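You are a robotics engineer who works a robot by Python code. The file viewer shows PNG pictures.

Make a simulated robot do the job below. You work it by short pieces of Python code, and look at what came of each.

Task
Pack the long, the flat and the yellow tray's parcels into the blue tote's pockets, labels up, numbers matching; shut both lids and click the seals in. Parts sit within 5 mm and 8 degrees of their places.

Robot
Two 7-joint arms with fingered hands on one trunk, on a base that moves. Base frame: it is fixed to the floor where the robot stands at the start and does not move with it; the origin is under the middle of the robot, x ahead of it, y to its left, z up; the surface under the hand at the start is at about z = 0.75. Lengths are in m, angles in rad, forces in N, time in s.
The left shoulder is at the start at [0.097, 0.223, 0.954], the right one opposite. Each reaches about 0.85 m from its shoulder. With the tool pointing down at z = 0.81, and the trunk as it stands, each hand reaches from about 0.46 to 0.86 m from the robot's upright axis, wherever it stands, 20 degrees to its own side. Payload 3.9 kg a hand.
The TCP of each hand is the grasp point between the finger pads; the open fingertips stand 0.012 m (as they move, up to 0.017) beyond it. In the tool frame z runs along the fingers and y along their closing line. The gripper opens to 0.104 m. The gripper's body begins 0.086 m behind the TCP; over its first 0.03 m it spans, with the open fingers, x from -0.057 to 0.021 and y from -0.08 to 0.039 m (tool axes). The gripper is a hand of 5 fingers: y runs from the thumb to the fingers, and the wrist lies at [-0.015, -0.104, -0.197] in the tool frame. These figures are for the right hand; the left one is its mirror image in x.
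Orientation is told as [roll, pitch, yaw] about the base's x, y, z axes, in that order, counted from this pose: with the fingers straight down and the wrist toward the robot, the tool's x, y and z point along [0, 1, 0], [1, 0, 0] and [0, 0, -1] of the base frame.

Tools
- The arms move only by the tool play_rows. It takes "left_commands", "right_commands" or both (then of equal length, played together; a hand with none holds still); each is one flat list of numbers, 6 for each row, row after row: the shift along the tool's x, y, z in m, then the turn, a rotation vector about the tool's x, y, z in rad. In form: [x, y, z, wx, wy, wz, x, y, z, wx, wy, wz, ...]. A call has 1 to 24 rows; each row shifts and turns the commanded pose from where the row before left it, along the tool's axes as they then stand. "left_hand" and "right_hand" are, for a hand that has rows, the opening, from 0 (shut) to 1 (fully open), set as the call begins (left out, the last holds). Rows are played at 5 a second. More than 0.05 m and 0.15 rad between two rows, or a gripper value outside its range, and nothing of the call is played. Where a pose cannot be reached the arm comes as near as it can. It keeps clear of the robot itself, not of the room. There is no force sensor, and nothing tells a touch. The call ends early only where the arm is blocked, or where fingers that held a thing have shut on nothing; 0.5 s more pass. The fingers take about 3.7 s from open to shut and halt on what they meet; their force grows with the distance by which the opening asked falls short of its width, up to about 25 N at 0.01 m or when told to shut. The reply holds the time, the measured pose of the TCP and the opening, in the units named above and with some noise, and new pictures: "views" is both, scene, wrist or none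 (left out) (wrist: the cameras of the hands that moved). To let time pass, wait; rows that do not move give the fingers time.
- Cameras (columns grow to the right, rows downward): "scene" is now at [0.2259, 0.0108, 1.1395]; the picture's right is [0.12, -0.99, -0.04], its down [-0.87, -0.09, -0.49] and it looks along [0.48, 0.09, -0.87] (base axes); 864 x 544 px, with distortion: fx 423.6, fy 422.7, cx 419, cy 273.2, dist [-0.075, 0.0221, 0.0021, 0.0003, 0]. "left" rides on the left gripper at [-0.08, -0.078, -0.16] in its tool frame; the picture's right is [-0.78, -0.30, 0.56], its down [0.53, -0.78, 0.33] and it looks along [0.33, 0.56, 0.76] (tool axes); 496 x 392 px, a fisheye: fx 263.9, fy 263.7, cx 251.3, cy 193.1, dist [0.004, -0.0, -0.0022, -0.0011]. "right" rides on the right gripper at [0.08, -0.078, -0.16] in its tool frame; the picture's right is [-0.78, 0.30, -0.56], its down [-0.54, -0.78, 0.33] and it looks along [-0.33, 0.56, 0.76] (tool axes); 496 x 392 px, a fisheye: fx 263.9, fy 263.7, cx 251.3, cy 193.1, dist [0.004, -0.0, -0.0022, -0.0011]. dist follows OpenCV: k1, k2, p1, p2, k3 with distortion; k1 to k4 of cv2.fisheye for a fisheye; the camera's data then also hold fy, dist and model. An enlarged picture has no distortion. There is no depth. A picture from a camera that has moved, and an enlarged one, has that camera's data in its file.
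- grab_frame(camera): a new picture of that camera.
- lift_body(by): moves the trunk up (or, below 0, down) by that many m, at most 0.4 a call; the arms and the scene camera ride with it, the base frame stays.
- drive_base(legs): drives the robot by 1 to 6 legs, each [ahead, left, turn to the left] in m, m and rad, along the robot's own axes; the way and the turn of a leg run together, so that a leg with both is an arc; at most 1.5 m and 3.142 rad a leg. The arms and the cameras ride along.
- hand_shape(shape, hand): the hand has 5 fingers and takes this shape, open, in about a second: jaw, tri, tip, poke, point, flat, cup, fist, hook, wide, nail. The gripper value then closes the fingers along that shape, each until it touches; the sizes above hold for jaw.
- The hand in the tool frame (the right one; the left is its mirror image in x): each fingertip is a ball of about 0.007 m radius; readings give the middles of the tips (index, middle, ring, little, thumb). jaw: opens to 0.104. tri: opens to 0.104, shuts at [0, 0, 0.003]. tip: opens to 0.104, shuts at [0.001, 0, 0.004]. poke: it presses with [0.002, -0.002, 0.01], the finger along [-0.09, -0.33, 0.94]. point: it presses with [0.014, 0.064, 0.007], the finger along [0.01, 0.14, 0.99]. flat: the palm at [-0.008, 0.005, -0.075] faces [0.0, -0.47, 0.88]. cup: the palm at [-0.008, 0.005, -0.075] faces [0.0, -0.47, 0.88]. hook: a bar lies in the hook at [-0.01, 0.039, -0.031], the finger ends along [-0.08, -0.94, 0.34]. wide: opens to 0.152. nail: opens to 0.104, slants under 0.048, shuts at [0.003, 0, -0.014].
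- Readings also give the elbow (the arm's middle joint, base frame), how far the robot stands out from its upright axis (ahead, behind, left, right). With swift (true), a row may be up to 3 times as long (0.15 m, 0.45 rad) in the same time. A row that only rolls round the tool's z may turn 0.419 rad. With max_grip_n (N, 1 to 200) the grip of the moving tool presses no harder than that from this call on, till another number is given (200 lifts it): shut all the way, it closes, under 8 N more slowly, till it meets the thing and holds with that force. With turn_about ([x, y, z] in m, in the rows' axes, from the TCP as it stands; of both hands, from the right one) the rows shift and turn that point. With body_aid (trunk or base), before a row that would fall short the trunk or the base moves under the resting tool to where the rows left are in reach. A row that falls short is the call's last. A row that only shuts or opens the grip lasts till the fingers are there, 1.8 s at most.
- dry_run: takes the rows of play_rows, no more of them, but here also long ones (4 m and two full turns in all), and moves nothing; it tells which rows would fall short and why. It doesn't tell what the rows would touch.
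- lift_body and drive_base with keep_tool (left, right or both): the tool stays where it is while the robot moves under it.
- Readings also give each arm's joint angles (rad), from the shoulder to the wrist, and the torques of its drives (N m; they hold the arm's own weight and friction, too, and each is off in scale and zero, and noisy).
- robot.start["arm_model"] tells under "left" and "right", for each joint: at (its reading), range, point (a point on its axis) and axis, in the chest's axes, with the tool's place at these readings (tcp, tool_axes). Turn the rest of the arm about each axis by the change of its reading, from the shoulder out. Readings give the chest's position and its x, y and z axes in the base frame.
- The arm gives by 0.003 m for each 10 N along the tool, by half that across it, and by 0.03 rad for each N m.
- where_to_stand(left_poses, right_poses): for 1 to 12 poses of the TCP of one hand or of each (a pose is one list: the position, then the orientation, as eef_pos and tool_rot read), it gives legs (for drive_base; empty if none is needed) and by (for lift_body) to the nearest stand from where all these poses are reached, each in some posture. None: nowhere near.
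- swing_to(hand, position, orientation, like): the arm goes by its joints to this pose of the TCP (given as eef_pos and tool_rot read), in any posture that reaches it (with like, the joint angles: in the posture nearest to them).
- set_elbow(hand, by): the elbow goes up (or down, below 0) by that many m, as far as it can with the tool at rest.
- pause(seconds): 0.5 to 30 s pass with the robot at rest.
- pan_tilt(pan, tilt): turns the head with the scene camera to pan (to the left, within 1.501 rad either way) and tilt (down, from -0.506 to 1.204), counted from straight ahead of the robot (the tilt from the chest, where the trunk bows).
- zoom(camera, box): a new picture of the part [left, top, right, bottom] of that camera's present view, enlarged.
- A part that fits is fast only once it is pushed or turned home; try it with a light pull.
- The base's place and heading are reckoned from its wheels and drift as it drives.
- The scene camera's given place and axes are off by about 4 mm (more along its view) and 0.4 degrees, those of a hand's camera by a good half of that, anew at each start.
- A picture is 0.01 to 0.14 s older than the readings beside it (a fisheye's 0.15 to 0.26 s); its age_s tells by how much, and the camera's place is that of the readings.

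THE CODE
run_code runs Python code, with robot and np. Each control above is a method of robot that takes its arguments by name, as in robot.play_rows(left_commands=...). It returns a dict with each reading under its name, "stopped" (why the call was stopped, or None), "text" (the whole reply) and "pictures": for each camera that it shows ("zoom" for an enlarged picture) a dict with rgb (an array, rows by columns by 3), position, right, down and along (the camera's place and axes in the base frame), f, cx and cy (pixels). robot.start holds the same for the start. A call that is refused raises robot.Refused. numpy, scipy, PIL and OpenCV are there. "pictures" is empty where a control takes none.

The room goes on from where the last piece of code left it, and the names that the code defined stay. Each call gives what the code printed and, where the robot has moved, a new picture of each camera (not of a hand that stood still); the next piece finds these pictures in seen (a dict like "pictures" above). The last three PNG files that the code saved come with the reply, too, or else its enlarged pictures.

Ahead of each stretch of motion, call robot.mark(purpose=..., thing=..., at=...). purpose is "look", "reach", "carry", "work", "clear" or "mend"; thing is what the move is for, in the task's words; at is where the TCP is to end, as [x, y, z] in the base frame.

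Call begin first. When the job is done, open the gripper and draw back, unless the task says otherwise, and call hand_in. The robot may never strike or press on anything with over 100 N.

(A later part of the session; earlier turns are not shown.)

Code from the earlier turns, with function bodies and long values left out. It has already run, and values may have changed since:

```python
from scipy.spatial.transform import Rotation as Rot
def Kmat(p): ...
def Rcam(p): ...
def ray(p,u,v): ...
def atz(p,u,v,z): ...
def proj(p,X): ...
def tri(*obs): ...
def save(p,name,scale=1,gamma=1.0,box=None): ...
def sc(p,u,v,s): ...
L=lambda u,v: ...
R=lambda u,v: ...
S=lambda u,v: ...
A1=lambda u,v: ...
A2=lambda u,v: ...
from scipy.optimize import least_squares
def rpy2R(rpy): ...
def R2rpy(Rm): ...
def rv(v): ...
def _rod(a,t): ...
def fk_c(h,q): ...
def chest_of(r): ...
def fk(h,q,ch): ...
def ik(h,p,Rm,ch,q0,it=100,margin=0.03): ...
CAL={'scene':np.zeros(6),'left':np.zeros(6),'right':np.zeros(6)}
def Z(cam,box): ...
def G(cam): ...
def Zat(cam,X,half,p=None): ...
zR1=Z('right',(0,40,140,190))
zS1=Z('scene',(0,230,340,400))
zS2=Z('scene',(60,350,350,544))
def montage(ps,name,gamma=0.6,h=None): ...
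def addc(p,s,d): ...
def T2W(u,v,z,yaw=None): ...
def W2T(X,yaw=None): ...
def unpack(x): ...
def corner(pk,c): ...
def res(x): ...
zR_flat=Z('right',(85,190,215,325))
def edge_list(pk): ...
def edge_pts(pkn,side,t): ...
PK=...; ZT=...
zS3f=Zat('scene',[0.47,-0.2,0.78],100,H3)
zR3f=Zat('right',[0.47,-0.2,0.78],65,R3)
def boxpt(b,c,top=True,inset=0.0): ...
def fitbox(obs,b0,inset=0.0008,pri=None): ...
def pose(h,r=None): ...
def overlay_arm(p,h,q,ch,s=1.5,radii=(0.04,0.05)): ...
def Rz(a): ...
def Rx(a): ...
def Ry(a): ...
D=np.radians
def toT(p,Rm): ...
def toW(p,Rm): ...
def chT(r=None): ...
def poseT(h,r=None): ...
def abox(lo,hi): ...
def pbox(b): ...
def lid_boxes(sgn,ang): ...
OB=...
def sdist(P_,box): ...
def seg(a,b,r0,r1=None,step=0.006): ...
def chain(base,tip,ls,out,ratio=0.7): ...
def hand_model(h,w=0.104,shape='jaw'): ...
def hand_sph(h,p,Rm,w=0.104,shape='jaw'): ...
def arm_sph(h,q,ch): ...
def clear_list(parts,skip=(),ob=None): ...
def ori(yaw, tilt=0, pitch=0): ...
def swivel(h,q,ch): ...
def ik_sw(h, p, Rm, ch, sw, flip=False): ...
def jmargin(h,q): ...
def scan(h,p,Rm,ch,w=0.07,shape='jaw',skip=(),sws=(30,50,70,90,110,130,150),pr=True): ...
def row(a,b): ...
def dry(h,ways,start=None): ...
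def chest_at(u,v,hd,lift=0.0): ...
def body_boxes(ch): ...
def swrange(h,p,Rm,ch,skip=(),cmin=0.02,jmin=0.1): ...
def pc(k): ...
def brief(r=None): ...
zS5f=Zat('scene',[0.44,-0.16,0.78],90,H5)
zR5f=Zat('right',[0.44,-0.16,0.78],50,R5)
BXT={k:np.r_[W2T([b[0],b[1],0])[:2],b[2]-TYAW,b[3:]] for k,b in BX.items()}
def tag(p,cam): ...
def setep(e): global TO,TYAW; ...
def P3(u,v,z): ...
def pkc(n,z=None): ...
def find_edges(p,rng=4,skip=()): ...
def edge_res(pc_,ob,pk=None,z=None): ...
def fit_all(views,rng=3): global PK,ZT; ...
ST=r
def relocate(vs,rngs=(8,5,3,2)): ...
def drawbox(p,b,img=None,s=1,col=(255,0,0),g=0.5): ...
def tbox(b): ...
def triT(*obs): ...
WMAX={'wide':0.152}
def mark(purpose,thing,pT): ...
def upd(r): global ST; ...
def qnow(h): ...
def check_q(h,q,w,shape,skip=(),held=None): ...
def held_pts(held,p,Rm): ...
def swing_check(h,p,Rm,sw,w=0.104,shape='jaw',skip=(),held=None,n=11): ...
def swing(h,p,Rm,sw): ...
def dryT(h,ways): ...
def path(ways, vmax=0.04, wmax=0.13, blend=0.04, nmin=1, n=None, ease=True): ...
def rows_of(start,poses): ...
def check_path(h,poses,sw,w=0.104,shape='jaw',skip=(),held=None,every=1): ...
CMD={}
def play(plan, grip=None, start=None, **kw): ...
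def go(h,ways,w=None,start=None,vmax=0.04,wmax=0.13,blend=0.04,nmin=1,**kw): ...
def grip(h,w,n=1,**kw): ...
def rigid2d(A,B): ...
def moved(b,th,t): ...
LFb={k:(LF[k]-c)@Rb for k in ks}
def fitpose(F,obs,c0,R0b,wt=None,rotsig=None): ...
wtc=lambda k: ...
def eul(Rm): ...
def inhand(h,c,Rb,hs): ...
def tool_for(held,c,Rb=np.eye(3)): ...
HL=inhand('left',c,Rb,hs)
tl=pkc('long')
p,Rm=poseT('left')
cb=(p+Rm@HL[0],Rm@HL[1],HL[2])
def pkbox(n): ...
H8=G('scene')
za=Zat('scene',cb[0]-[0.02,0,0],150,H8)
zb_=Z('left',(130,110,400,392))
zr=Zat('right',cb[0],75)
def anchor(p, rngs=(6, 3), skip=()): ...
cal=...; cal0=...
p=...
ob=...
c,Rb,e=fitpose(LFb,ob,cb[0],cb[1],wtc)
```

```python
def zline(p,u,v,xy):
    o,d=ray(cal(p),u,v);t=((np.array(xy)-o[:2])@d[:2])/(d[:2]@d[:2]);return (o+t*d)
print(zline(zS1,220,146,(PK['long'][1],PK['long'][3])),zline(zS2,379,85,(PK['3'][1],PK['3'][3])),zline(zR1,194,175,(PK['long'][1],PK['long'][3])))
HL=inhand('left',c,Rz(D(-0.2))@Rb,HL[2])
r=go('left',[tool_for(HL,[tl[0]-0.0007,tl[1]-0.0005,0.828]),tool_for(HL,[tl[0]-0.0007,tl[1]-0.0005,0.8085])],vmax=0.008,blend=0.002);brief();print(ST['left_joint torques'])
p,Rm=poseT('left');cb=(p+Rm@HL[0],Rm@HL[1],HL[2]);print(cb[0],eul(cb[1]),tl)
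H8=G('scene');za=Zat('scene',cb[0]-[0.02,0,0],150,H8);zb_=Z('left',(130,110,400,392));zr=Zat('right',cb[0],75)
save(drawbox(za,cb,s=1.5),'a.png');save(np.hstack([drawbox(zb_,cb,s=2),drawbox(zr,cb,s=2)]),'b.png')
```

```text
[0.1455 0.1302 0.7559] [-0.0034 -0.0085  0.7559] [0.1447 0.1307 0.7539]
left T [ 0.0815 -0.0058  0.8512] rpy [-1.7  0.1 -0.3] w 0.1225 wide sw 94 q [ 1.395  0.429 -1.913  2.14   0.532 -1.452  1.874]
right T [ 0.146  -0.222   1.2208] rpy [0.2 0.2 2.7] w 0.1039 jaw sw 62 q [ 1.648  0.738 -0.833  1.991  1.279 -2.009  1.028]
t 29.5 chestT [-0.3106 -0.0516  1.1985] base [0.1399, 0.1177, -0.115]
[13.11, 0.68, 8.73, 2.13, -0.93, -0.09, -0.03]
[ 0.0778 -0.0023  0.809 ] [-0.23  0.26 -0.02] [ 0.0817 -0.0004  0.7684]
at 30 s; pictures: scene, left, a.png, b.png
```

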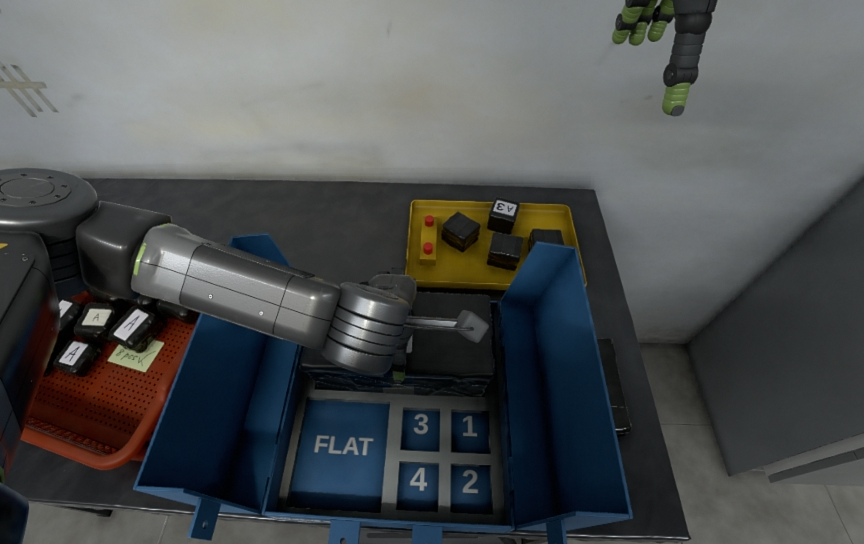

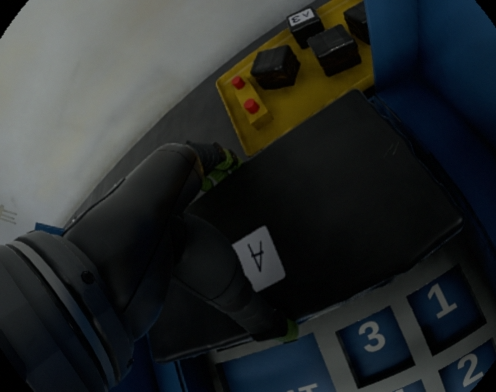

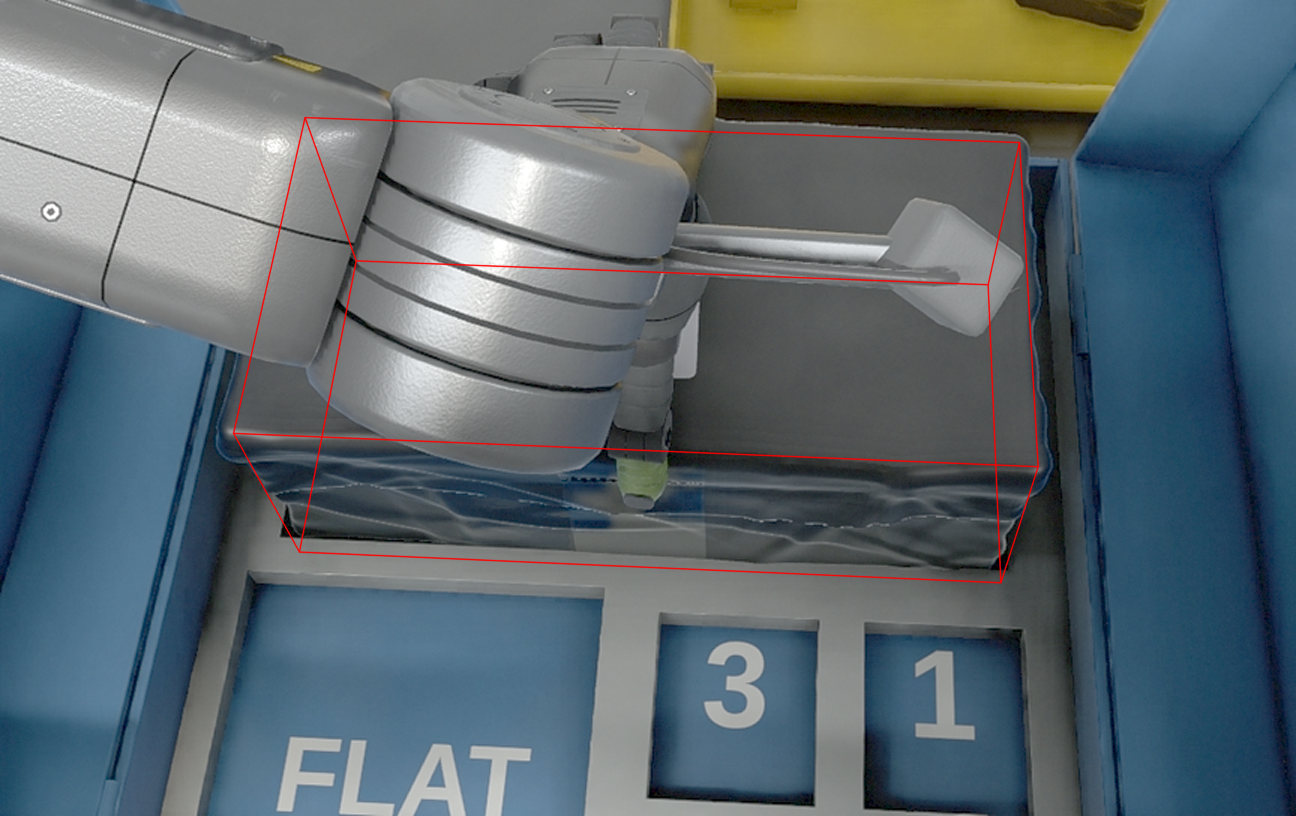

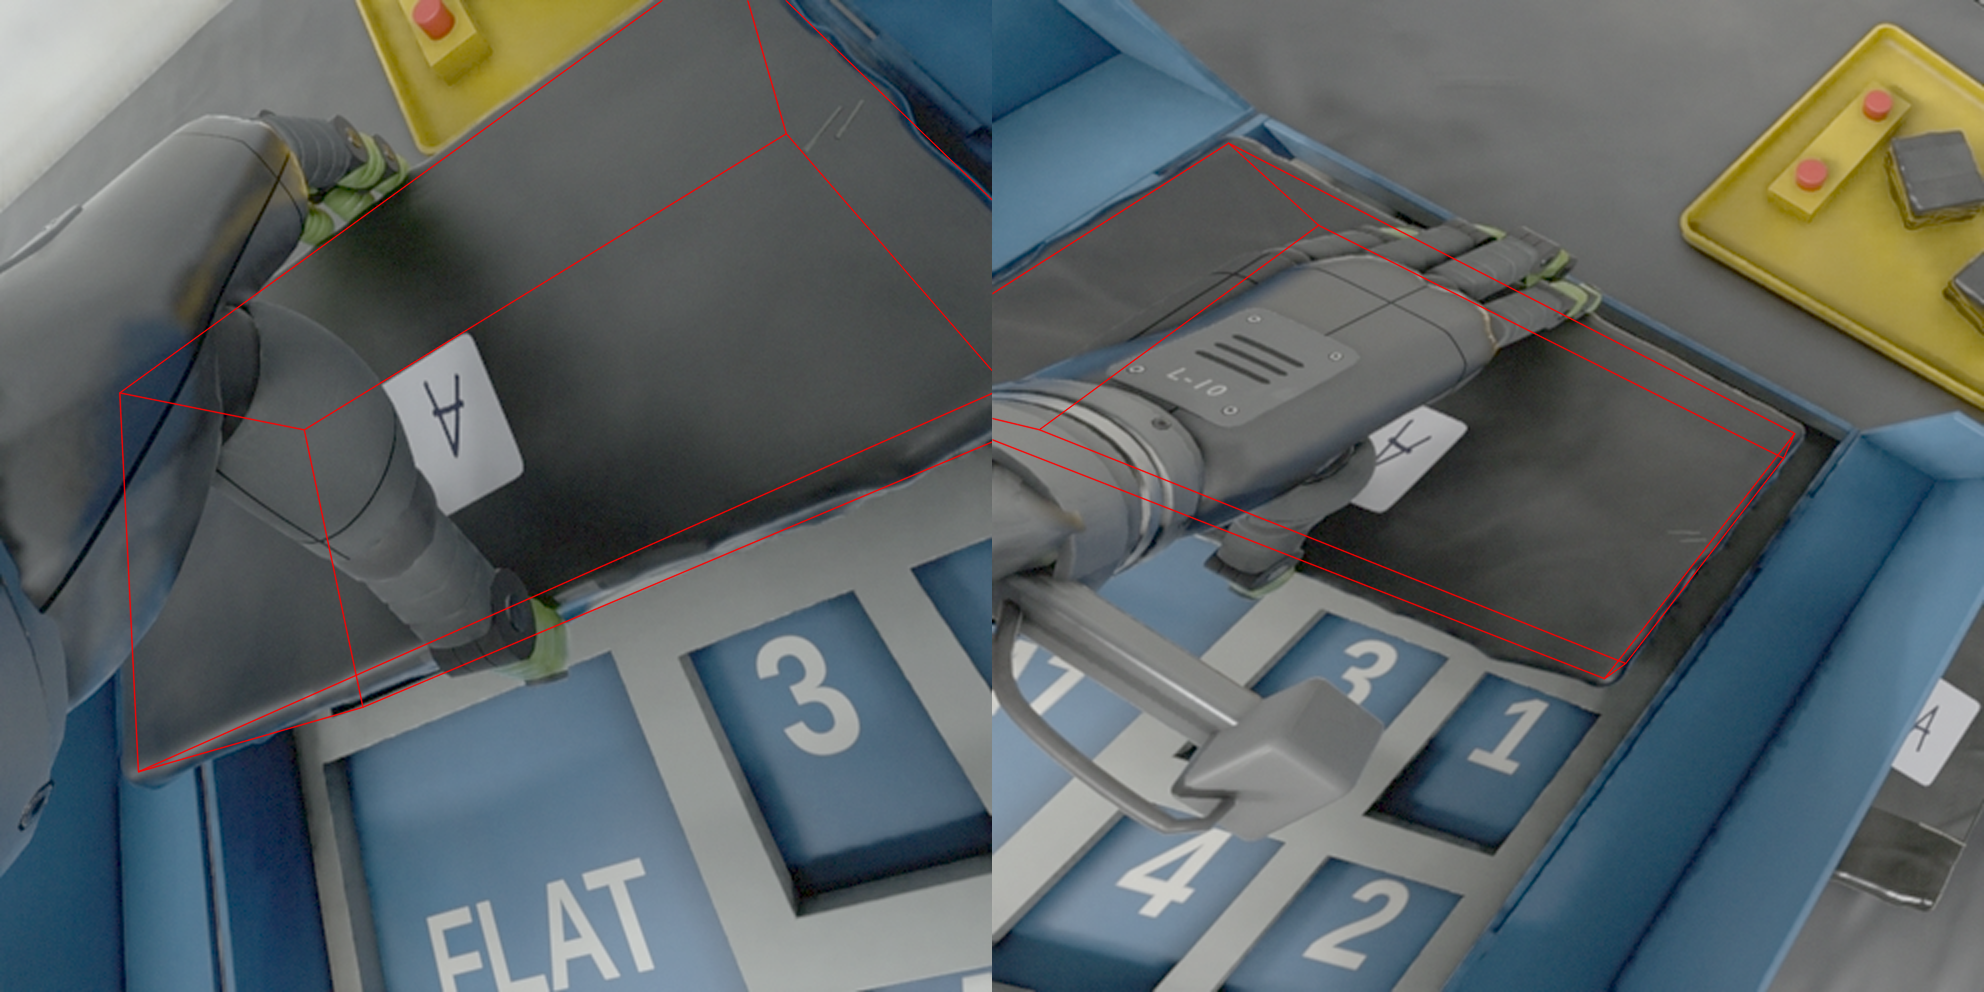

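```python
for p in(za,zb_,zr):anchor(p,rngs=(10,5,3),skip=('long',))
ob=[(za,1.5,{'NL':(217,440),'NR':(1050,470),'FR':(1029,137)}),
 (zb_,2,{'apex':(456,456),'foot1':(426,383),'foot2':(458,376),'scr1':(805,152),'scr2':(863,100),'NL':(130,783)}),
 (zr,2,{'foot1':(1408-992,423),'foot2':(1429-992,438),'scr1':(1668-992,531),'scr2':(1707-992,539),'FR':(1805-992,429),'NR':(1610-992,684),'FL':(1224-992,135)})]
c,Rb,e=fitpose(LFb,ob,cb[0],cb[1],wtc);print(c,eul(Rb),e,'bottom',c-Rb[:,2]*0.052);print(ST['chest axes'])
```

```text
anchor scene 51 [-0.1  0.1  0.2 -0.1 -0.   0.3] rms 0.53
anchor left 38 [ 0.6 -0.5  0.1  3.  -1.  -1.6] rms 0.38
anchor right 62 [-0.2 -0.1  0.2  3.   1.   0.5] rms 0.65
[ 0.0791 -0.0015  0.8099] [0.66 0.27 0.22] [0.5 0.2 0.6 0.4 0.6 0.3 0.3 0.2 0.7 1.  0.3 0.4 0.3 0.4 0.6 0.6] bottom [ 0.0789 -0.0009  0.7579]
[[0.9928, -0.1171, -0.0251], [0.1171, 0.9931, 0.0007], [0.0248, -0.0036, 0.9997]]
at 30 s; pictures: none, as the robot has not moved
```

```python
p0,R0_=poseT('left');lpark=np.array([0.07,0.19,1.10])
ways=[(p0+[0.002,0,0.12],R0_),(np.array([0.075,0.06,1.05]),ori(-10)),(lpark,ori(-20))]
check_path('left',path([poseT('left')]+ways),92,0.14,'wide',every=2)
mark("clear","long parcel",lpark)
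r=play({'left':[(p0+[0.002,0.001,-0.001],R0_)]*3},{'left':0.14});print(ST['left_gripper_width'])
r=go('left',ways,start=CMD['left']);brief()
H9=G('scene');L9=G('left');R9=G('right');za=Zat('scene',cb[0]-[0.02,0,0],150,H9);zr=Zat('right',cb[0],75,R9)
save(za,'a.png',1.5,0.5);save(zr,'b.png',2,0.5)
```

```text
0 [ 0.0818 -0.0058  0.8664] j0.35 (0.0586, 'middle', 'wF') (0.0962, 'fore', 'Llid_top')  body 0.131
2 [ 0.0829 -0.0056  0.9386] j0.28 (0.1308, 'middle', 'wF') (0.1497, 'fore', 'Llid_top')  body 0.131
4 [0.0796 0.024  1.007 ] j0.19 (0.1358, 'little', 'Llid_far') (0.1829, 'upper', 'Llid_near')  body 0.129
6 [0.0743 0.0805 1.0567] j0.13 (0.1331, 'ring', 'Llid_far') (0.1935, 'upper', 'Llid_near')  body 0.124
8 [0.0715 0.151  1.085 ] j0.14 (0.1317, 'ring', 'Llid_far') (0.1975, 'upper', 'Llid_near')  body 0.135
10 [0.07 0.19 1.1 ] j0.18 (0.1407, 'middle', 'Llid_far') (0.1975, 'upper', 'Llid_near')  body 0.142
0.1407
left T [0.0681 0.1925 1.0995] rpy [  0.4  -0.2 -20.2] w 0.1408 wide sw 84 q [ 1.82   1.288 -1.447  2.346  1.44  -1.269  0.714]
right T [ 0.1448 -0.2209  1.2221] rpy [0.2 0.2 2.7] w 0.1039 jaw sw 62 q [ 1.628  0.745 -0.838  2.002  1.271 -1.997  1.03 ]
t 33.4 chestT [-0.3125 -0.0492  1.2052] base [0.1399, 0.1177, -0.115]
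at 33 s; pictures: scene, left, a.png, b.png
```

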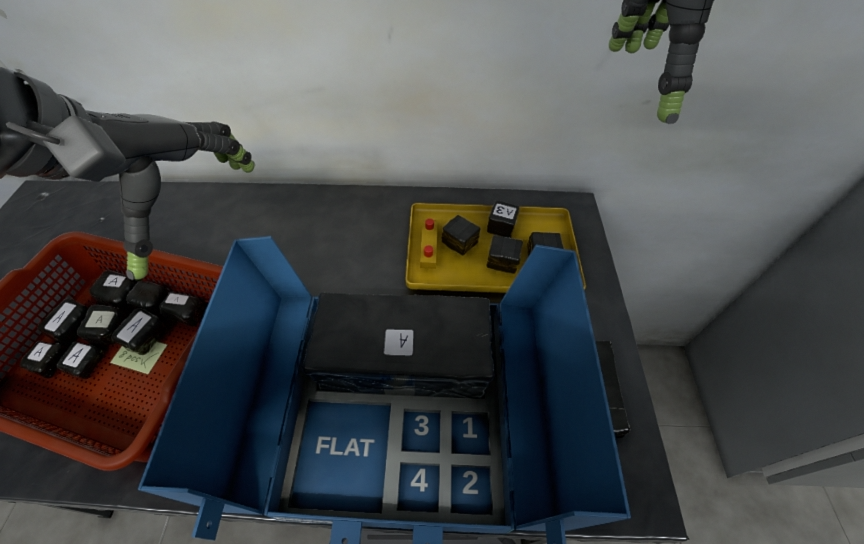

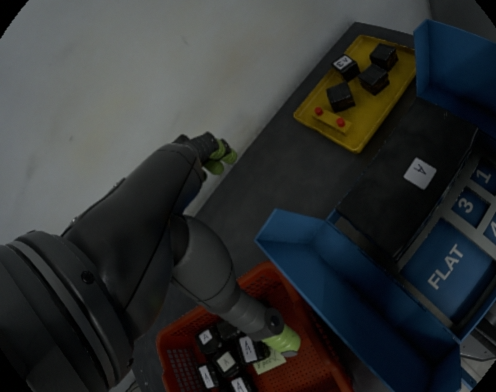

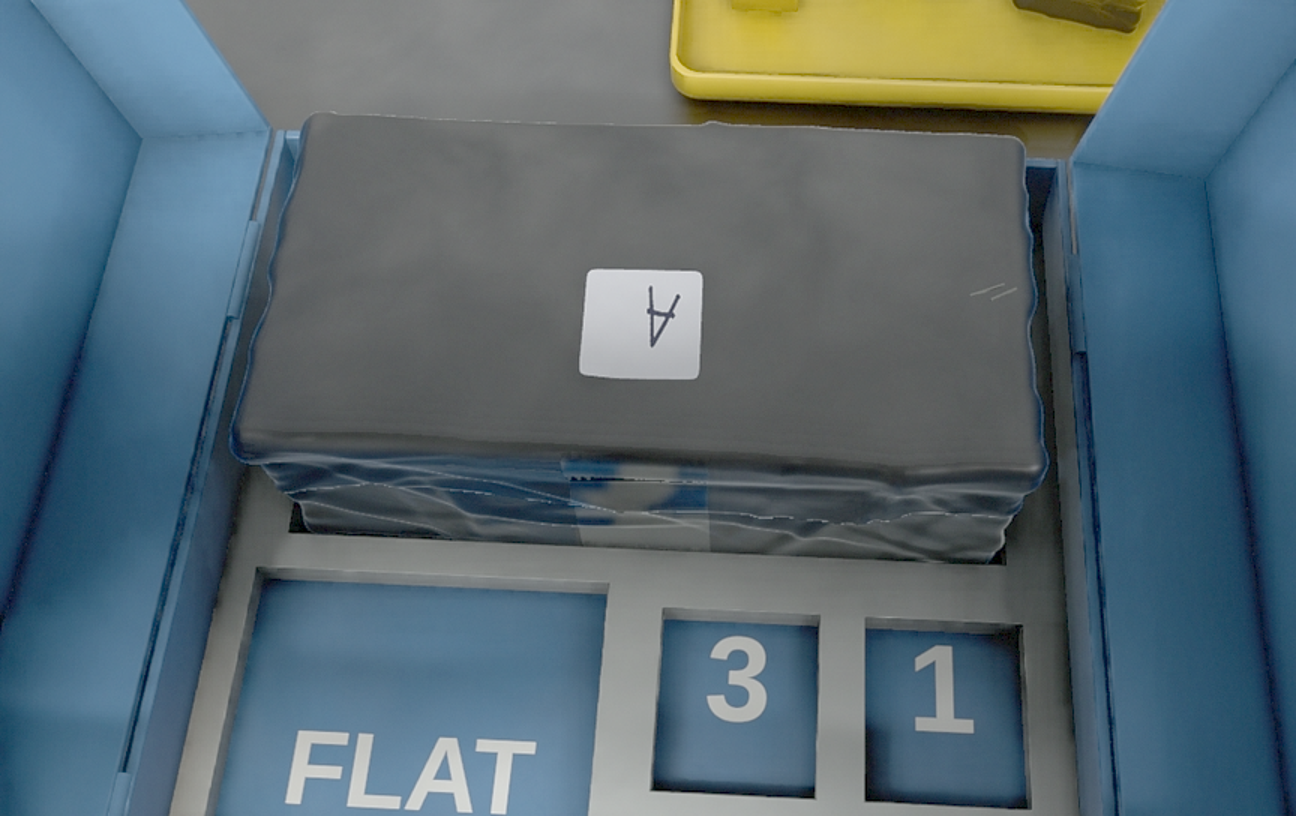

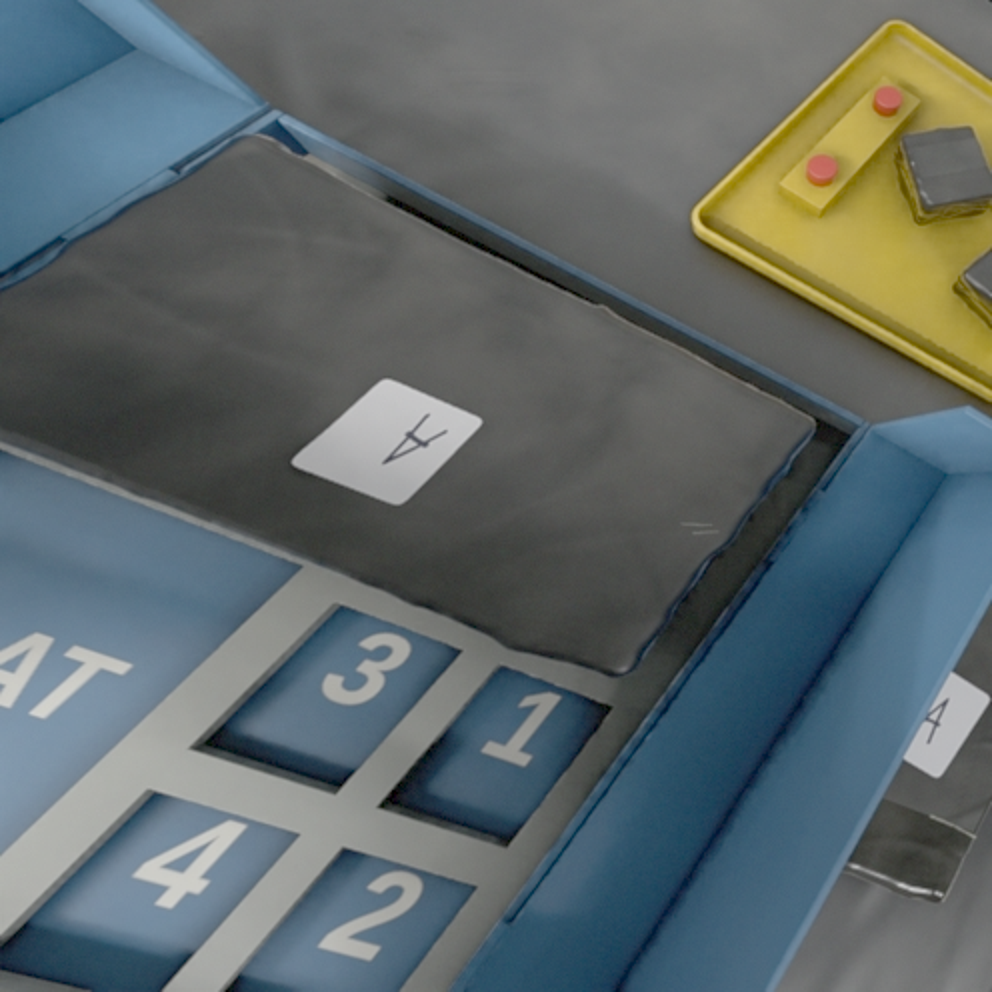

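```python
for p in(za,zr):anchor(p,rngs=(6,3),skip=('long',))
ob=[(za,1.5,{'apex':(654,346),'foot1':(651,287),'foot2':(678,295),'scr1':(971,294),'scr2':(1016,289),'NL':(230,437),'NR':(1048,468),'FR':(1024,138),'FL':(312,114)}),
 (zr,2,{'apex':(385,463),'foot1':(428,414),'foot2':(447,429),'scr1':(681,523),'scr2':(718,530),'FR':(817,423),'NR':(627,675),'FL':(252,132)})]
c,Rb,e=fitpose(LFb,ob,cb[0],cb[1],wtc);print(c,eul(Rb),e,'pocket',tl)
OB['plong']=(c,Rb,HL[2]+[0.002,0.002,0])
FF={}
for k,o in {'apex':[(zR_flat,2,633,341),(zR3f,2,431,427),(zS3f,1.5,525,496),(zR5f,2,616,407),(zS5f,1.5,678,363)],
 'f1':[(zR_flat,2,542,390),(zR3f,2,347,473),(zS3f,1.5,497,587),(zR5f,2,536,451),(zS5f,1.5,628,441)],
 'f2':[(zR_flat,2,581,425),(zR3f,2,383,503),(zS3f,1.5,556,587),(zR5f,2,567,479),(zS5f,1.5,680,453)],
 's1':[(zR_flat,2,692,116),(zR3f,2,489,226),(zR5f,2,673,211)],
 's2':[(zR_flat,2,568,595),(zR3f,2,368,653),(zS3f,1.5,681,707),(zR5f,2,549,620),(zS5f,1.5,738,586)],
 's3':[(zR_flat,2,671,675),(zR3f,2,459,721),(zS3f,1.5,829,703),(zR5f,2,636,686),(zS5f,1.5,871,624)]}.items():
    FF[k],e=triT(*o);print(k,FF[k],np.round(np.array(e)*1000,1))
for p,s,l in [(zS5f,1.5,[(632,155),(750,179),(850,194),(930,207),(940,225),(920,335),(885,500),(862,650),(850,745),(700,718),(530,672)]),(zR3f,2,[(437,170),(560,268),(706,372),(714,388),(575,555),(400,820),(378,840),(200,735),(20,620)])]:
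    print([tuple(np.round(atz(*sc(cal(p),u,v,s),0.782)[:2],4).tolist()) for u,v in l])
zw=Zat('scene',[-0.07,0.14,0.79],110,H9);zwl=Zat('left',[-0.07,0.12,0.79],60,L9)
img=None
for k in('wL','wN','Llid_back','Llid_near'):img=drawbox(zw,OB[k],img,s=1.5)
save(img,'a.png');img=None
for k in('wL','wN','Llid_back','Llid_near'):img=drawbox(zwl,OB[k],img,s=2)
save(img,'b.png')
```

```text
anchor scene 54 [-0.1  0.1  0.3 -0.2 -0.1  0.2] rms 0.53
anchor right 79 [-0.4  0.1  0.3  0.5  0.4  0.8] rms 0.44
[ 0.0803 -0.0015  0.8054] [0.08 0.4  0.07] [0.9 0.4 0.1 0.1 0.5 0.7 0.4 0.6 0.3 0.3 0.3 0.9 0.4 0.6 0.4 0.  0.1] pocket [ 0.0817 -0.0004  0.7684]
apex [ 0.0568 -0.2848  0.7879] [1.5 1.5 0.7 0.9 1.4]
f1 [ 0.036  -0.2759  0.7857] [1.3 1.8 1.  0.8 2.8]
f2 [ 0.0346 -0.2879  0.7869] [1.3 1.7 0.7 0.6 2.5]
s1 [ 0.1144 -0.2605  0.7774] [0.3 0.8 0.4]
s2 [ 0.0038 -0.3082  0.7874] [1.4 0.9 0.8 0.6 0.1]
s3 [ 0.0023 -0.3386  0.7863] [1.4 1.3 0.5 0.7 0.1]
[(0.1164, -0.2676), (0.1168, -0.2959), (0.1186, -0.3196), (0.1198, -0.3385), (0.1153, -0.3415), (0.0837, -0.3408), (0.0376, -0.3386), (-0.002, -0.3387), (-0.0262, -0.3393), (-0.0282, -0.3061), (-0.0266, -0.2676)]
[(0.117, -0.238), (0.1161, -0.2835), (0.118, -0.3381), (0.1156, -0.343), (0.0536, -0.338), (-0.0218, -0.3409), (-0.0278, -0.3393), (-0.0292, -0.288), (-0.029, -0.2381)]
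at 33 s; pictures: a.png, b.png
```

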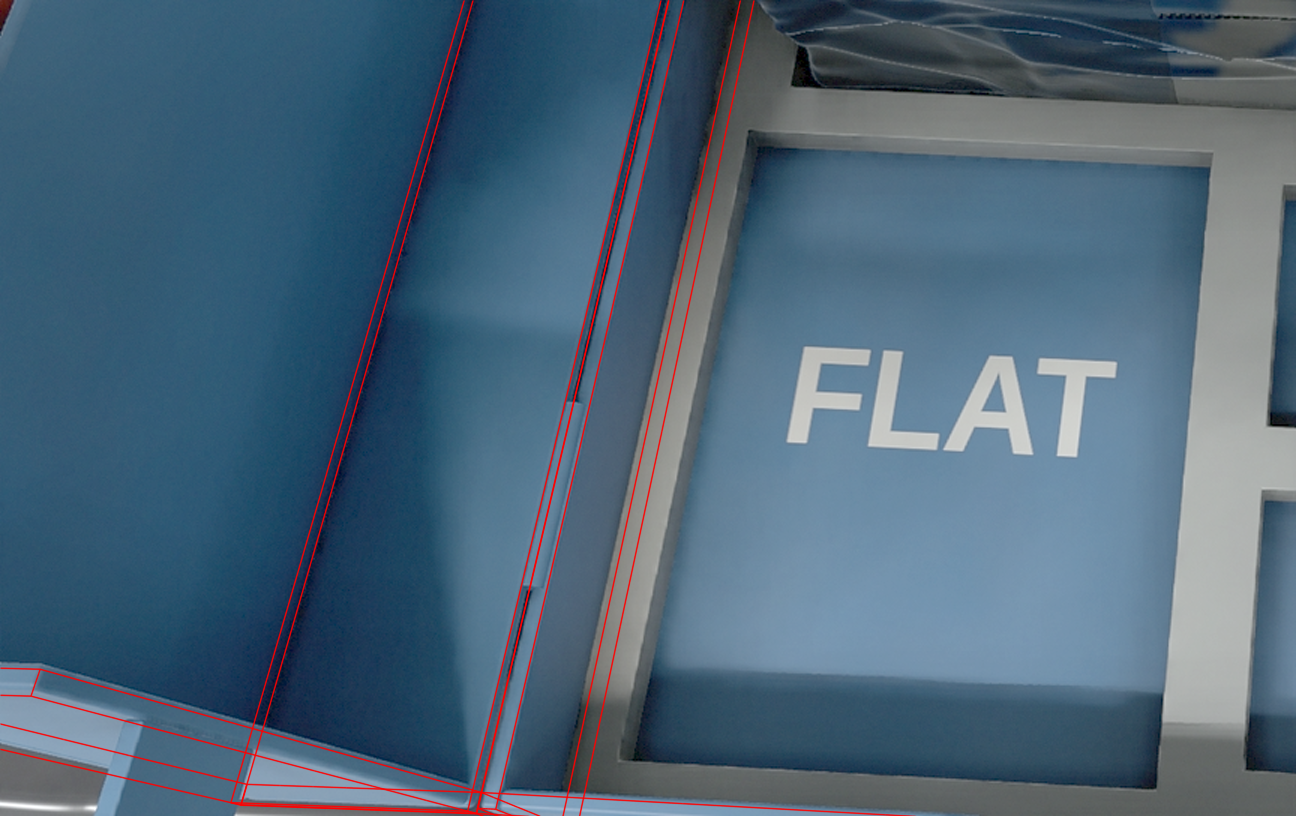

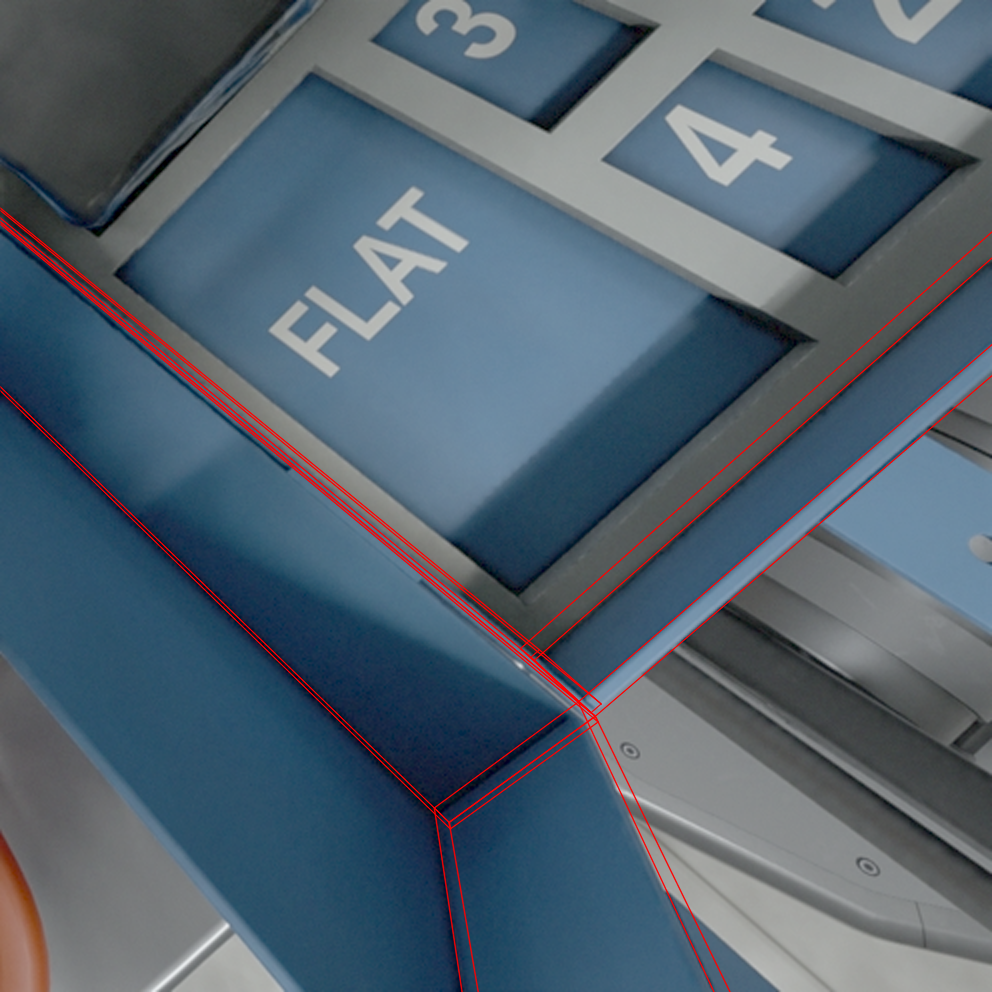

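```python
BXT['flat']=np.array([0.0445,-0.2795,0.0,0.1455,0.1215,0.75,0.786]);OB['pflat']=tbox(BXT['flat'])
Rf=ori(90);pf=np.array([0.043,-0.36,0.815])
q1=swing_check('right',pf,Rf,100,0.152,'wide')
scan('right',(0.043,-0.40,0.782),Rf,chT(),0.138,'wide',['pflat'])
scan('right',(-0.072,0.07,0.80),ori(90,0,6),chT(),0.124,'wide',['pflat'])
scan('right',(0.0,-0.2,1.03),ori(70),chT(),0.124,'wide',['pflat'])
```

```text
goal q [ 0.6202  1.3474 -1.0827  1.802   1.9652 -0.9478 -1.4168] margin 0.71
  0.0 (0.2029, 'upper', 'Rlid_near') [ 0.1432 -0.2197  1.2219]
  0.1 (0.2004, 'upper', 'Rlid_near') [ 0.1445 -0.2297  1.1737]
  0.2 (0.1587, 'index', 'Rlid_far') [ 0.1421 -0.2402  1.1269]
  0.3 (0.1064, 'index', 'Rlid_far') [ 0.1366 -0.2511  1.0817]
  0.4 (0.0588, 'index', 'Rlid_far') [ 0.1284 -0.2622  1.038 ]
  0.5 (0.019, 'middle', 'Rlid_far') [ 0.1181 -0.2738  0.9959]
  0.6 (-0.0078, 'ring', 'Rlid_far') [ 0.1059 -0.2861  0.9557]
  0.7 (-0.01, 'index', 'Rlid_top') [ 0.0922 -0.3001  0.9173]
  0.8 (-0.0028, 'index', 'Rlid_top') [ 0.0772 -0.3164  0.8809]
  0.9 (0.0215, 'little', 'Rlid_top') [ 0.0609 -0.3361  0.8467]
  1.0 (0.035, 'middle', 'pflat') [ 0.0431 -0.3601  0.815 ]
  hand [(0.0364, 'middle', 'table'), (0.0997, 'little', 'Rlid_top'), (0.1025, 'ring', 'Rlid_back')] 
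  q4 1.65 30:j0.10 c0.111 | 50:j0.35 c0.154 | 70:j0.61 c0.183 | 90:j0.87 c0.197 | 110:j0.71 c0.197 | 130:j0.02 c0.197 | 150:j-0.42 c0.197
  hand [(0.0073, 'middle', 'wL'), (0.011, 'middle', 'Llid_back'), (0.028, 'thumb', 'insert')] 
  q4 2.01 30:j0.50 c-0.046 | 50:j0.50 c-0.054 | 70:j0.50 c-0.015 | 90:j0.50 c0.031 | 110:j0.31 c0.077 | 130:j0.10 c0.093 | 150:j-0.07 c0.093
  hand [(0.0824, 'thumb', 'Rlid_top'), (0.1334, 'ring', 'Rlid_far'), (0.1545, 'thumb', 'Rlid_near')] 
  q4 2.47 30:j0.04 c0.107 | 50:j0.04 c0.164 | 70:j0.04 c0.198 | 90:j0.04 c0.206 | 110:j-0.01 c0.206 | 130:j-0.35 c0.206 | 150:j-0.53 c0.206
at 33 s; pictures: none, as the robot has not moved
```

```python
LOG=[];ACC={}
def play(plan,grip=None,start=None,**kw):
    n=max(len(v) for v in plan.values());R_={};q0={h:qnow(h) for h in plan};c0=chT()
    for h,poses in plan.items():
        st=(start or {}).get(h) or cmd(h);r_=rows_of(st,poses);R_[h]=np.vstack([r_,np.zeros((n-len(r_),6))])
    k=int(np.ceil(n/24));cuts=np.linspace(0,n,k+1).round().astype(int)
    for a,b in zip(cuts[:-1],cuts[1:]):
        args={h+'_commands':[float(x) for x in v[a:b].ravel()] for h,v in R_.items()}
        if a==0:
            for h,w in (grip or {}).items():args[h+'_hand']=float(np.clip(w/WMAX.get(ST[h+'_shape'],0.104),0,1))
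        r=upd(robot.play_rows(**args,**kw))
        if r['stopped']:print('STOPPED',r['stopped']);break
    for h,poses in plan.items():
        CMD[h]=poses[-1];LOG.append((h,q0[h],c0,poses,qnow(h),chT()));p,Rm=poseT(h)
        print(h,'err mm',np.round((p-poses[-1][0])*1000,1),'deg',np.round(np.degrees(Rot.from_matrix(Rm@poses[-1][1].T).as_rotvec()),2))
        if r['stopped']:CMD.pop(h)
    extra=[l for l in r['text'].split('\n') if not l.startswith(('left_','right_','clock','trunk travel','robot x','stands out','chest','head pan'))]
    if extra:print(extra)
    return r
def cmd(h): return CMD.get(h) or poseT(h)
def go(h,ways,w=None,start=None,vmax=0.04,wmax=0.13,blend=0.04,nmin=1,**kw):
    st=start or cmd(h);ways=[(np.array(p,float),Rm) for p,Rm in ways]
    return play({h:path([st]+ways,vmax,wmax,blend,nmin)},None if w is None else {h:w},{h:st},**kw)
def swing(h,p,Rm,sw):
    q1=ik_sw(h,np.array(p,float),Rm,chT(),sw);pw,Rw=toW(np.array(p,float),Rm)
    r=upd(robot.swing_to(hand=h,position=[float(x) for x in pw],orientation=[float(x) for x in R2rpy(Rw)],like=[float(x) for x in q1]));CMD[h]=(np.array(p,float),Rm);return r
def brief(hs=('left','right'),r=None):
    r=r or ST;c=chT(r)
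    if r.get('stopped'):print('STOPPED:',r['stopped'])
    for h in([hs] if isinstance(hs,str) else hs):
        p,Rm=poseT(h,r);q=np.array(r[h+'_joint angles'])
        print(h,'T',p,'rpy',np.round(np.degrees(R2rpy(Rm)),1),'w',r[h+'_gripper_width'],r[h+'_shape'],'sw %.0f'%swivel(h,q,c),'q',q,'\n   tips',r[h+'_fingertips'],'tq',r[h+'_joint torques'])
    print('t',r['clock'],'chestT',c[0])
def predict(h,poses,q0=None,c=None):
    c=c or chT();q=qnow(h) if q0 is None else q0;out=[]
    for p,Rm in poses:q,e=ik(h,p,Rm,c,q,margin=0.0);out.append(q)
    return out
def check_path(h,poses,sw=None,w=0.104,shape='jaw',skip=(),held=None,every=1,q0=None):
    c=chT();bb=body_boxes(c)
    qs=predict(h,poses,q0) if sw is None else [ik_sw(h,p,Rm,c,s) for (p,Rm),s in zip(poses,np.linspace(*sw,len(poses)) if isinstance(sw,tuple) else [sw]*len(poses))]
    for i,(p,Rm) in enumerate(poses):
        if i%every and i!=len(poses)-1:continue
        q=qs[i]
        if q is None:print(i,'unreachable');continue
        hs=hand_sph(h,p,Rm,w,shape);A=arm_sph(h,q,c)
        print(i,np.round(p,3),'sw %.0f j%.2f'%(swivel(h,q,c),jmargin(h,q)),clear_list(hs,skip)[0],clear_list(A,skip)[0],clear_list({'held':held_pts(held,p,Rm)},skip)[0] if held is not None else '','body %.3f'%clear_list({**hs,'f':A['fore']},ob=bb)[0][0])
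    return qs[-1]
ways=[(np.array([0.09,-0.39,1.02]),ori(50)),(np.array([0.05,-0.38,0.88]),ori(85)),(pf,Rf)]
pl=path([poseT('right')]+ways);check_path('right',pl,None,0.152,'wide',every=2)
print(dryT('right',pl)[:100])
```

```text
0 [ 0.142 -0.231  1.211] sw 62 j0.06 (0.2612, 'index', 'Rlid_far') (0.2022, 'upper', 'Rlid_near')  body 0.182
2 [ 0.127 -0.277  1.156] sw 62 j0.32 (0.2086, 'index', 'Rlid_far') (0.202, 'upper', 'Rlid_near')  body 0.178
4 [ 0.111 -0.325  1.098] sw 72 j0.35 (0.1542, 'index', 'Rlid_far') (0.2062, 'upper', 'Rlid_near')  body 0.189
6 [ 0.095 -0.373  1.039] sw 88 j0.43 (0.1132, 'index', 'Rlid_top') (0.2062, 'upper', 'Rlid_near')  body 0.221
8 [ 0.079 -0.387  0.981] sw 96 j0.51 (0.0754, 'index', 'Rlid_top') (0.2062, 'upper', 'Rlid_near')  body 0.248
10 [ 0.062 -0.383  0.923] sw 98 j0.58 (0.0567, 'index', 'Rlid_top') (0.2062, 'upper', 'Rlid_near')  body 0.266
12 [ 0.048 -0.372  0.855] sw 99 j0.66 (0.055, 'little', 'Rlid_top') (0.2017, 'fore', 'Rlid_top')  body 0.276
14 [ 0.043 -0.36   0.815] sw 99 j0.71 (0.035, 'middle', 'pflat') (0.1766, 'fore', 'Rlid_top')  body 0.271
every row is in reach
right fingertips at the last pose, as now bent (base frame): [[0.425, -0.182,
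at 33 s; pictures: scene
```

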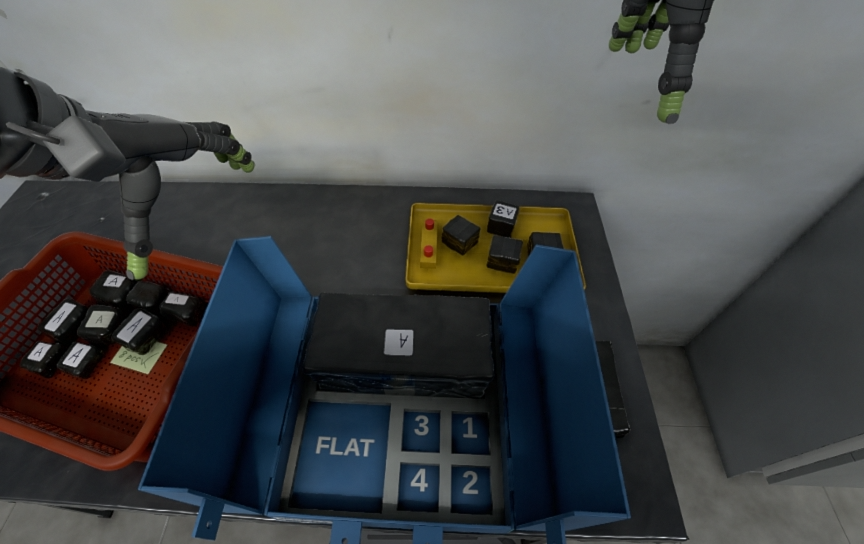

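```python
mark("reach","flat parcel",(0.043,-0.36,0.782))
upd(robot.hand_shape(shape='wide',hand='right'))
p0,R0_=poseT('right');CMD['right']=(p0,ori(np.degrees(R2rpy(R0_)[2])))
r=go('right',ways,w=0.139);brief('right')
R10=G('right');zr=Zat('right',[0.045,-0.28,0.786],130,R10)
save(drawbox(zr,OB['Rlid_top'],drawbox(zr,BXT['flat'],s=2),s=2,col=(0,255,0)),'a.png')
```

```text
right err mm [-1.2  0.3 -1.4] deg [0.17 0.17 0.06]
["right joints allow a turn about the tool's z of: [0.698, -2.443]"]
right T [ 0.0418 -0.3597  0.8136] rpy [ 0.2 -0.2 90.1] w 0.1392 wide sw 100 q [ 0.639  1.346 -1.103  1.805  1.967 -0.946 -1.414] 
   tips [[0.0065, 0.076, -0.0091], [-0.0114, 0.0769, -0.0079], [-0.0274, 0.0771, -0.0111], [-0.0435, 0.073, -0.032], [-0.0001, -0.0765, -0.009]] tq [8.02, 8.81, 6.77, 1.52, 0.63, 0.06, 0.05]
t 38.5 chestT [-0.3141 -0.0509  1.205 ]
at 38 s; pictures: scene, right, a.png
```

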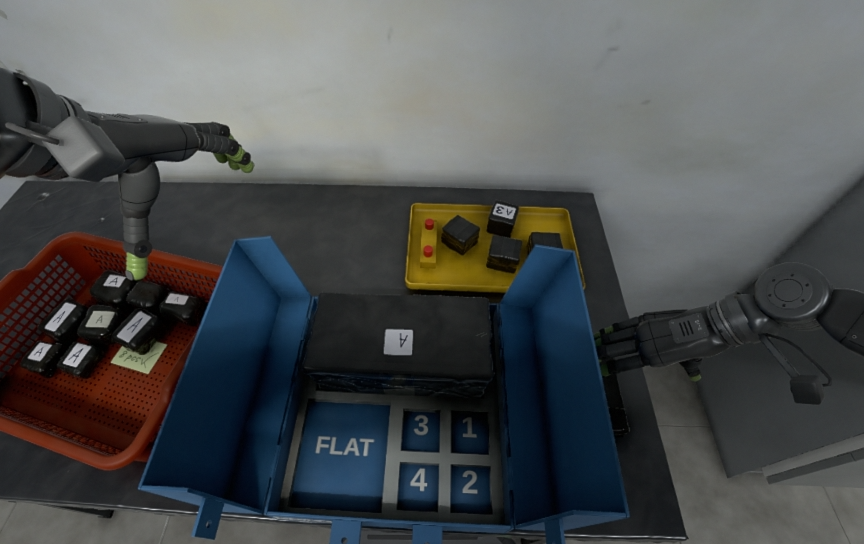

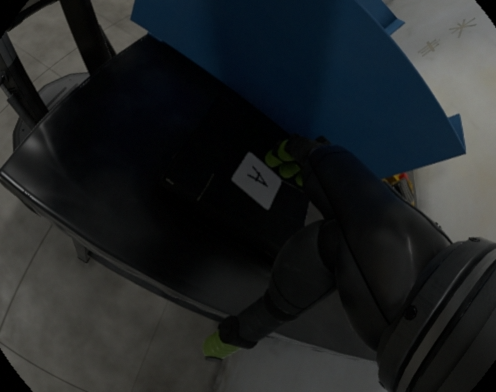

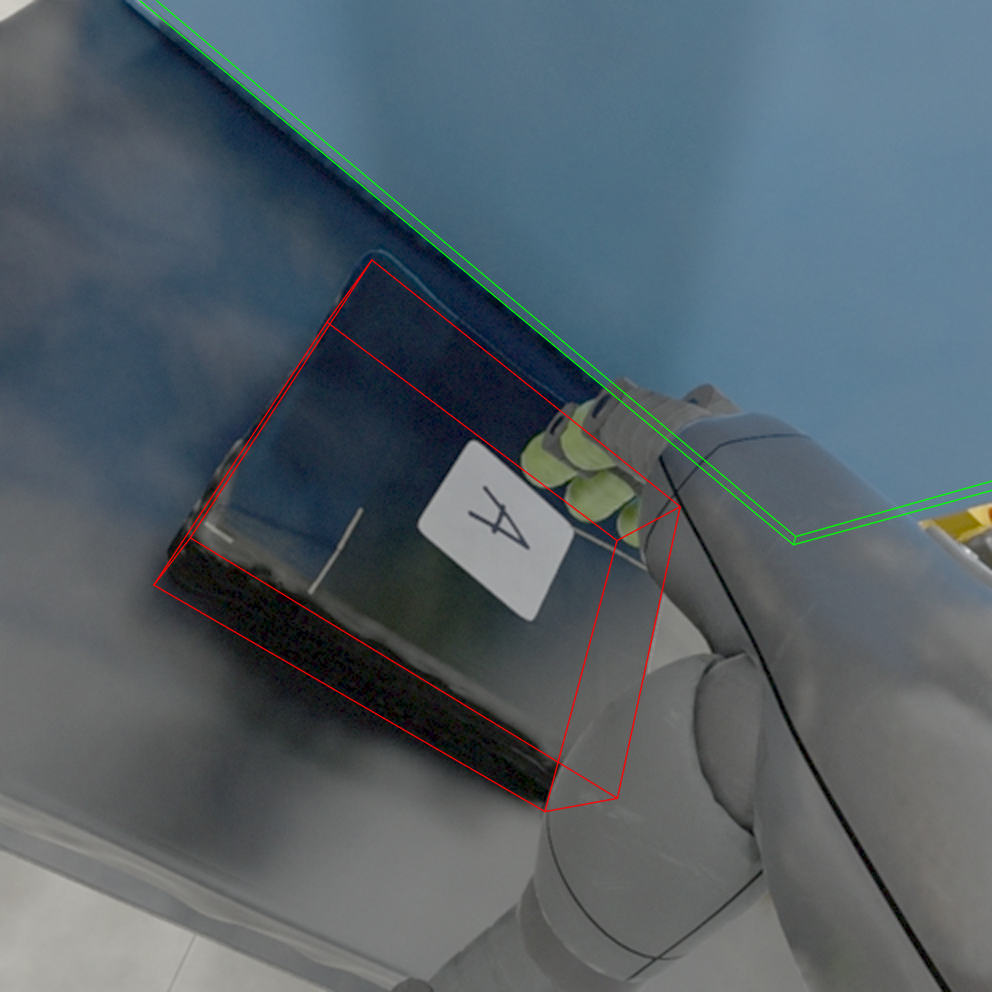

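```python
zrf0=zr
for k,o in {'apex':[(zR_flat,2,633,341),(zR3f,2,431,427),(zS3f,1.5,525,496),(zR5f,2,616,407),(zS5f,1.5,678,363),(zr,2,528,548)],
 'f1':[(zR_flat,2,542,390),(zR3f,2,347,473),(zS3f,1.5,497,587),(zR5f,2,536,451),(zr,2,485,488)],
 'f2':[(zR_flat,2,581,425),(zR3f,2,383,503),(zS3f,1.5,556,587),(zR5f,2,567,479),(zr,2,470,513)],
 's2':[(zR_flat,2,568,595),(zR3f,2,368,653),(zS3f,1.5,681,707),(zR5f,2,549,620),(zS5f,1.5,738,586),(zr,2,361,510)],
 's3':[(zR_flat,2,671,675),(zR3f,2,459,721),(zS3f,1.5,829,703),(zR5f,2,636,686),(zS5f,1.5,871,624),(zr,2,311,593)],
 'lNL':[(zR_flat,2,464,390),(zR3f,2,278,474),(zR5f,2,467,455),(zr,2,472,440)],
 'lNR':[(zR_flat,2,595,511),(zR3f,2,393,580),(zR5f,2,575,552),(zS3f,1.5,636,637),(zr,2,418,523)],
 'lFR':[(zR_flat,2,731,369),(zR3f,2,520,451),(zR5f,2,698,428),(zS3f,1.5,622,453),(zr,2,530,620)]}.items():
    FF[k],e=triT(*o);print(k,FF[k],np.round(np.array(e)*1000,1))
FF.pop('s1')
print([np.round(atz(*sc(cal(zr),u,v,2),0.783)[:2],4).tolist() for u,v in [(378,250),(410,273),(460,320),(520,368),(555,392),(350,282),(310,340),(240,440)]])
print([np.round(atz(*sc(cal(zr),u,v,2),0.751)[:2],4).tolist() for u,v in [(168,560),(185,590),(350,690),(545,805)]])
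```

```text
apex [ 0.0565 -0.2845  0.7899] [1.8 1.4 1.4 1.  1.3 2.1]
f1 [ 0.0355 -0.2748  0.7899] [1.7 0.9 1.5 1.3 2.1]
f2 [ 0.0342 -0.2868  0.7901] [1.7 0.9 1.5 1.  1.9]
s2 [ 0.0038 -0.3078  0.789 ] [1.6 0.7 0.8 0.7 1.  2.2]
s3 [ 0.0022 -0.338   0.7882] [1.6 1.1 0.9 1.  0.8 2.3]
lNL [ 0.0257 -0.2617  0.791 ] [1.7 1.1 0.7 1.3]
lNR [ 0.0205 -0.3013  0.7905] [1.4 0.8 0.9 1.4 1.7]
lFR [ 0.0649 -0.3071  0.7902] [1.8 0.8 0.4 1.3 2.1]
[[-0.028, -0.2095], [-0.0151, -0.2083], [0.0079, -0.211], [0.0355, -0.2109], [0.0519, -0.2091], [-0.0299, -0.2302], [-0.0303, -0.261], [-0.0311, -0.3057]]
[[-0.0286, -0.332], [-0.0203, -0.3373], [0.0366, -0.3383], [0.1162, -0.3387]]
at 38 s; pictures: none, as the robot has not moved
```

```python
BXT['flat']=np.array([0.044,-0.2775,0.0,0.1455,0.1215,0.75,0.7885])
c,Rb,hs=tbox(BXT['flat']);FFb={k:(FF[k]-c)@Rb for k in FF}
r=go('right',[((0.043,-0.358,0.7845),Rf)],vmax=0.015);brief('right')
mark("work","flat parcel (slide it out from under the lid)",(0.043,-0.405,0.7845))
r=go('right',[((0.043,-0.405,0.7845),Rf)],vmax=0.012);brief('right')
R10=G('right');zr=Zat('right',[0.045,-0.32,0.786],130,R10)
b=BXT['flat'].copy();b[1]-=0.045
zs=Zat('scene',[0.04,-0.34,0.79],90)
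save(drawbox(zr,b,s=2),'a.png');save(drawbox(zs,b,s=1.5),'b.png')
```

```text
right err mm [-0.2  2.5  1.8] deg [0.57 0.12 0.11]
["right joints allow a turn about the tool's z of: [0.524, -2.443]"]
right T [ 0.0428 -0.3555  0.7863] rpy [ 0.1 -0.6 90.1] w 0.1399 wide sw 101 q [ 0.599  1.295 -1.117  1.745  1.96  -0.909 -1.463] 
   tips [[0.0065, 0.076, -0.0091], [-0.011, 0.0778, -0.0087], [-0.0274, 0.0771, -0.0111], [-0.0435, 0.073, -0.032], [-0.0001, -0.0765, -0.009]] tq [6.05, 7.77, 5.51, 1.94, 0.21, 0.12, -0.04]
t 39.5 chestT [-0.3145 -0.0509  1.2051]
right err mm [-1.4  3.   1.8] deg [ 0.8  -0.06  0.06]
["right joints allow a turn about the tool's z of: [0.698, -2.269]"]
right T [ 0.0416 -0.402   0.7863] rpy [-0.1 -0.8 90.1] w 0.1395 wide sw 104 q [ 0.559  1.346 -1.082  1.648  2.079 -0.965 -1.632] 
   tips [[0.0065, 0.076, -0.0091], [-0.0109, 0.0773, -0.0069], [-0.0274, 0.0771, -0.0111], [-0.0435, 0.073, -0.032], [-0.0003, -0.0775, -0.0088]] tq [5.53, 10.47, 5.33, 0.35, -0.14, -0.05, -0.1]
t 41.1 chestT [-0.3145 -0.0506  1.205 ]
at 41 s; pictures: scene, right, a.png, b.png
```

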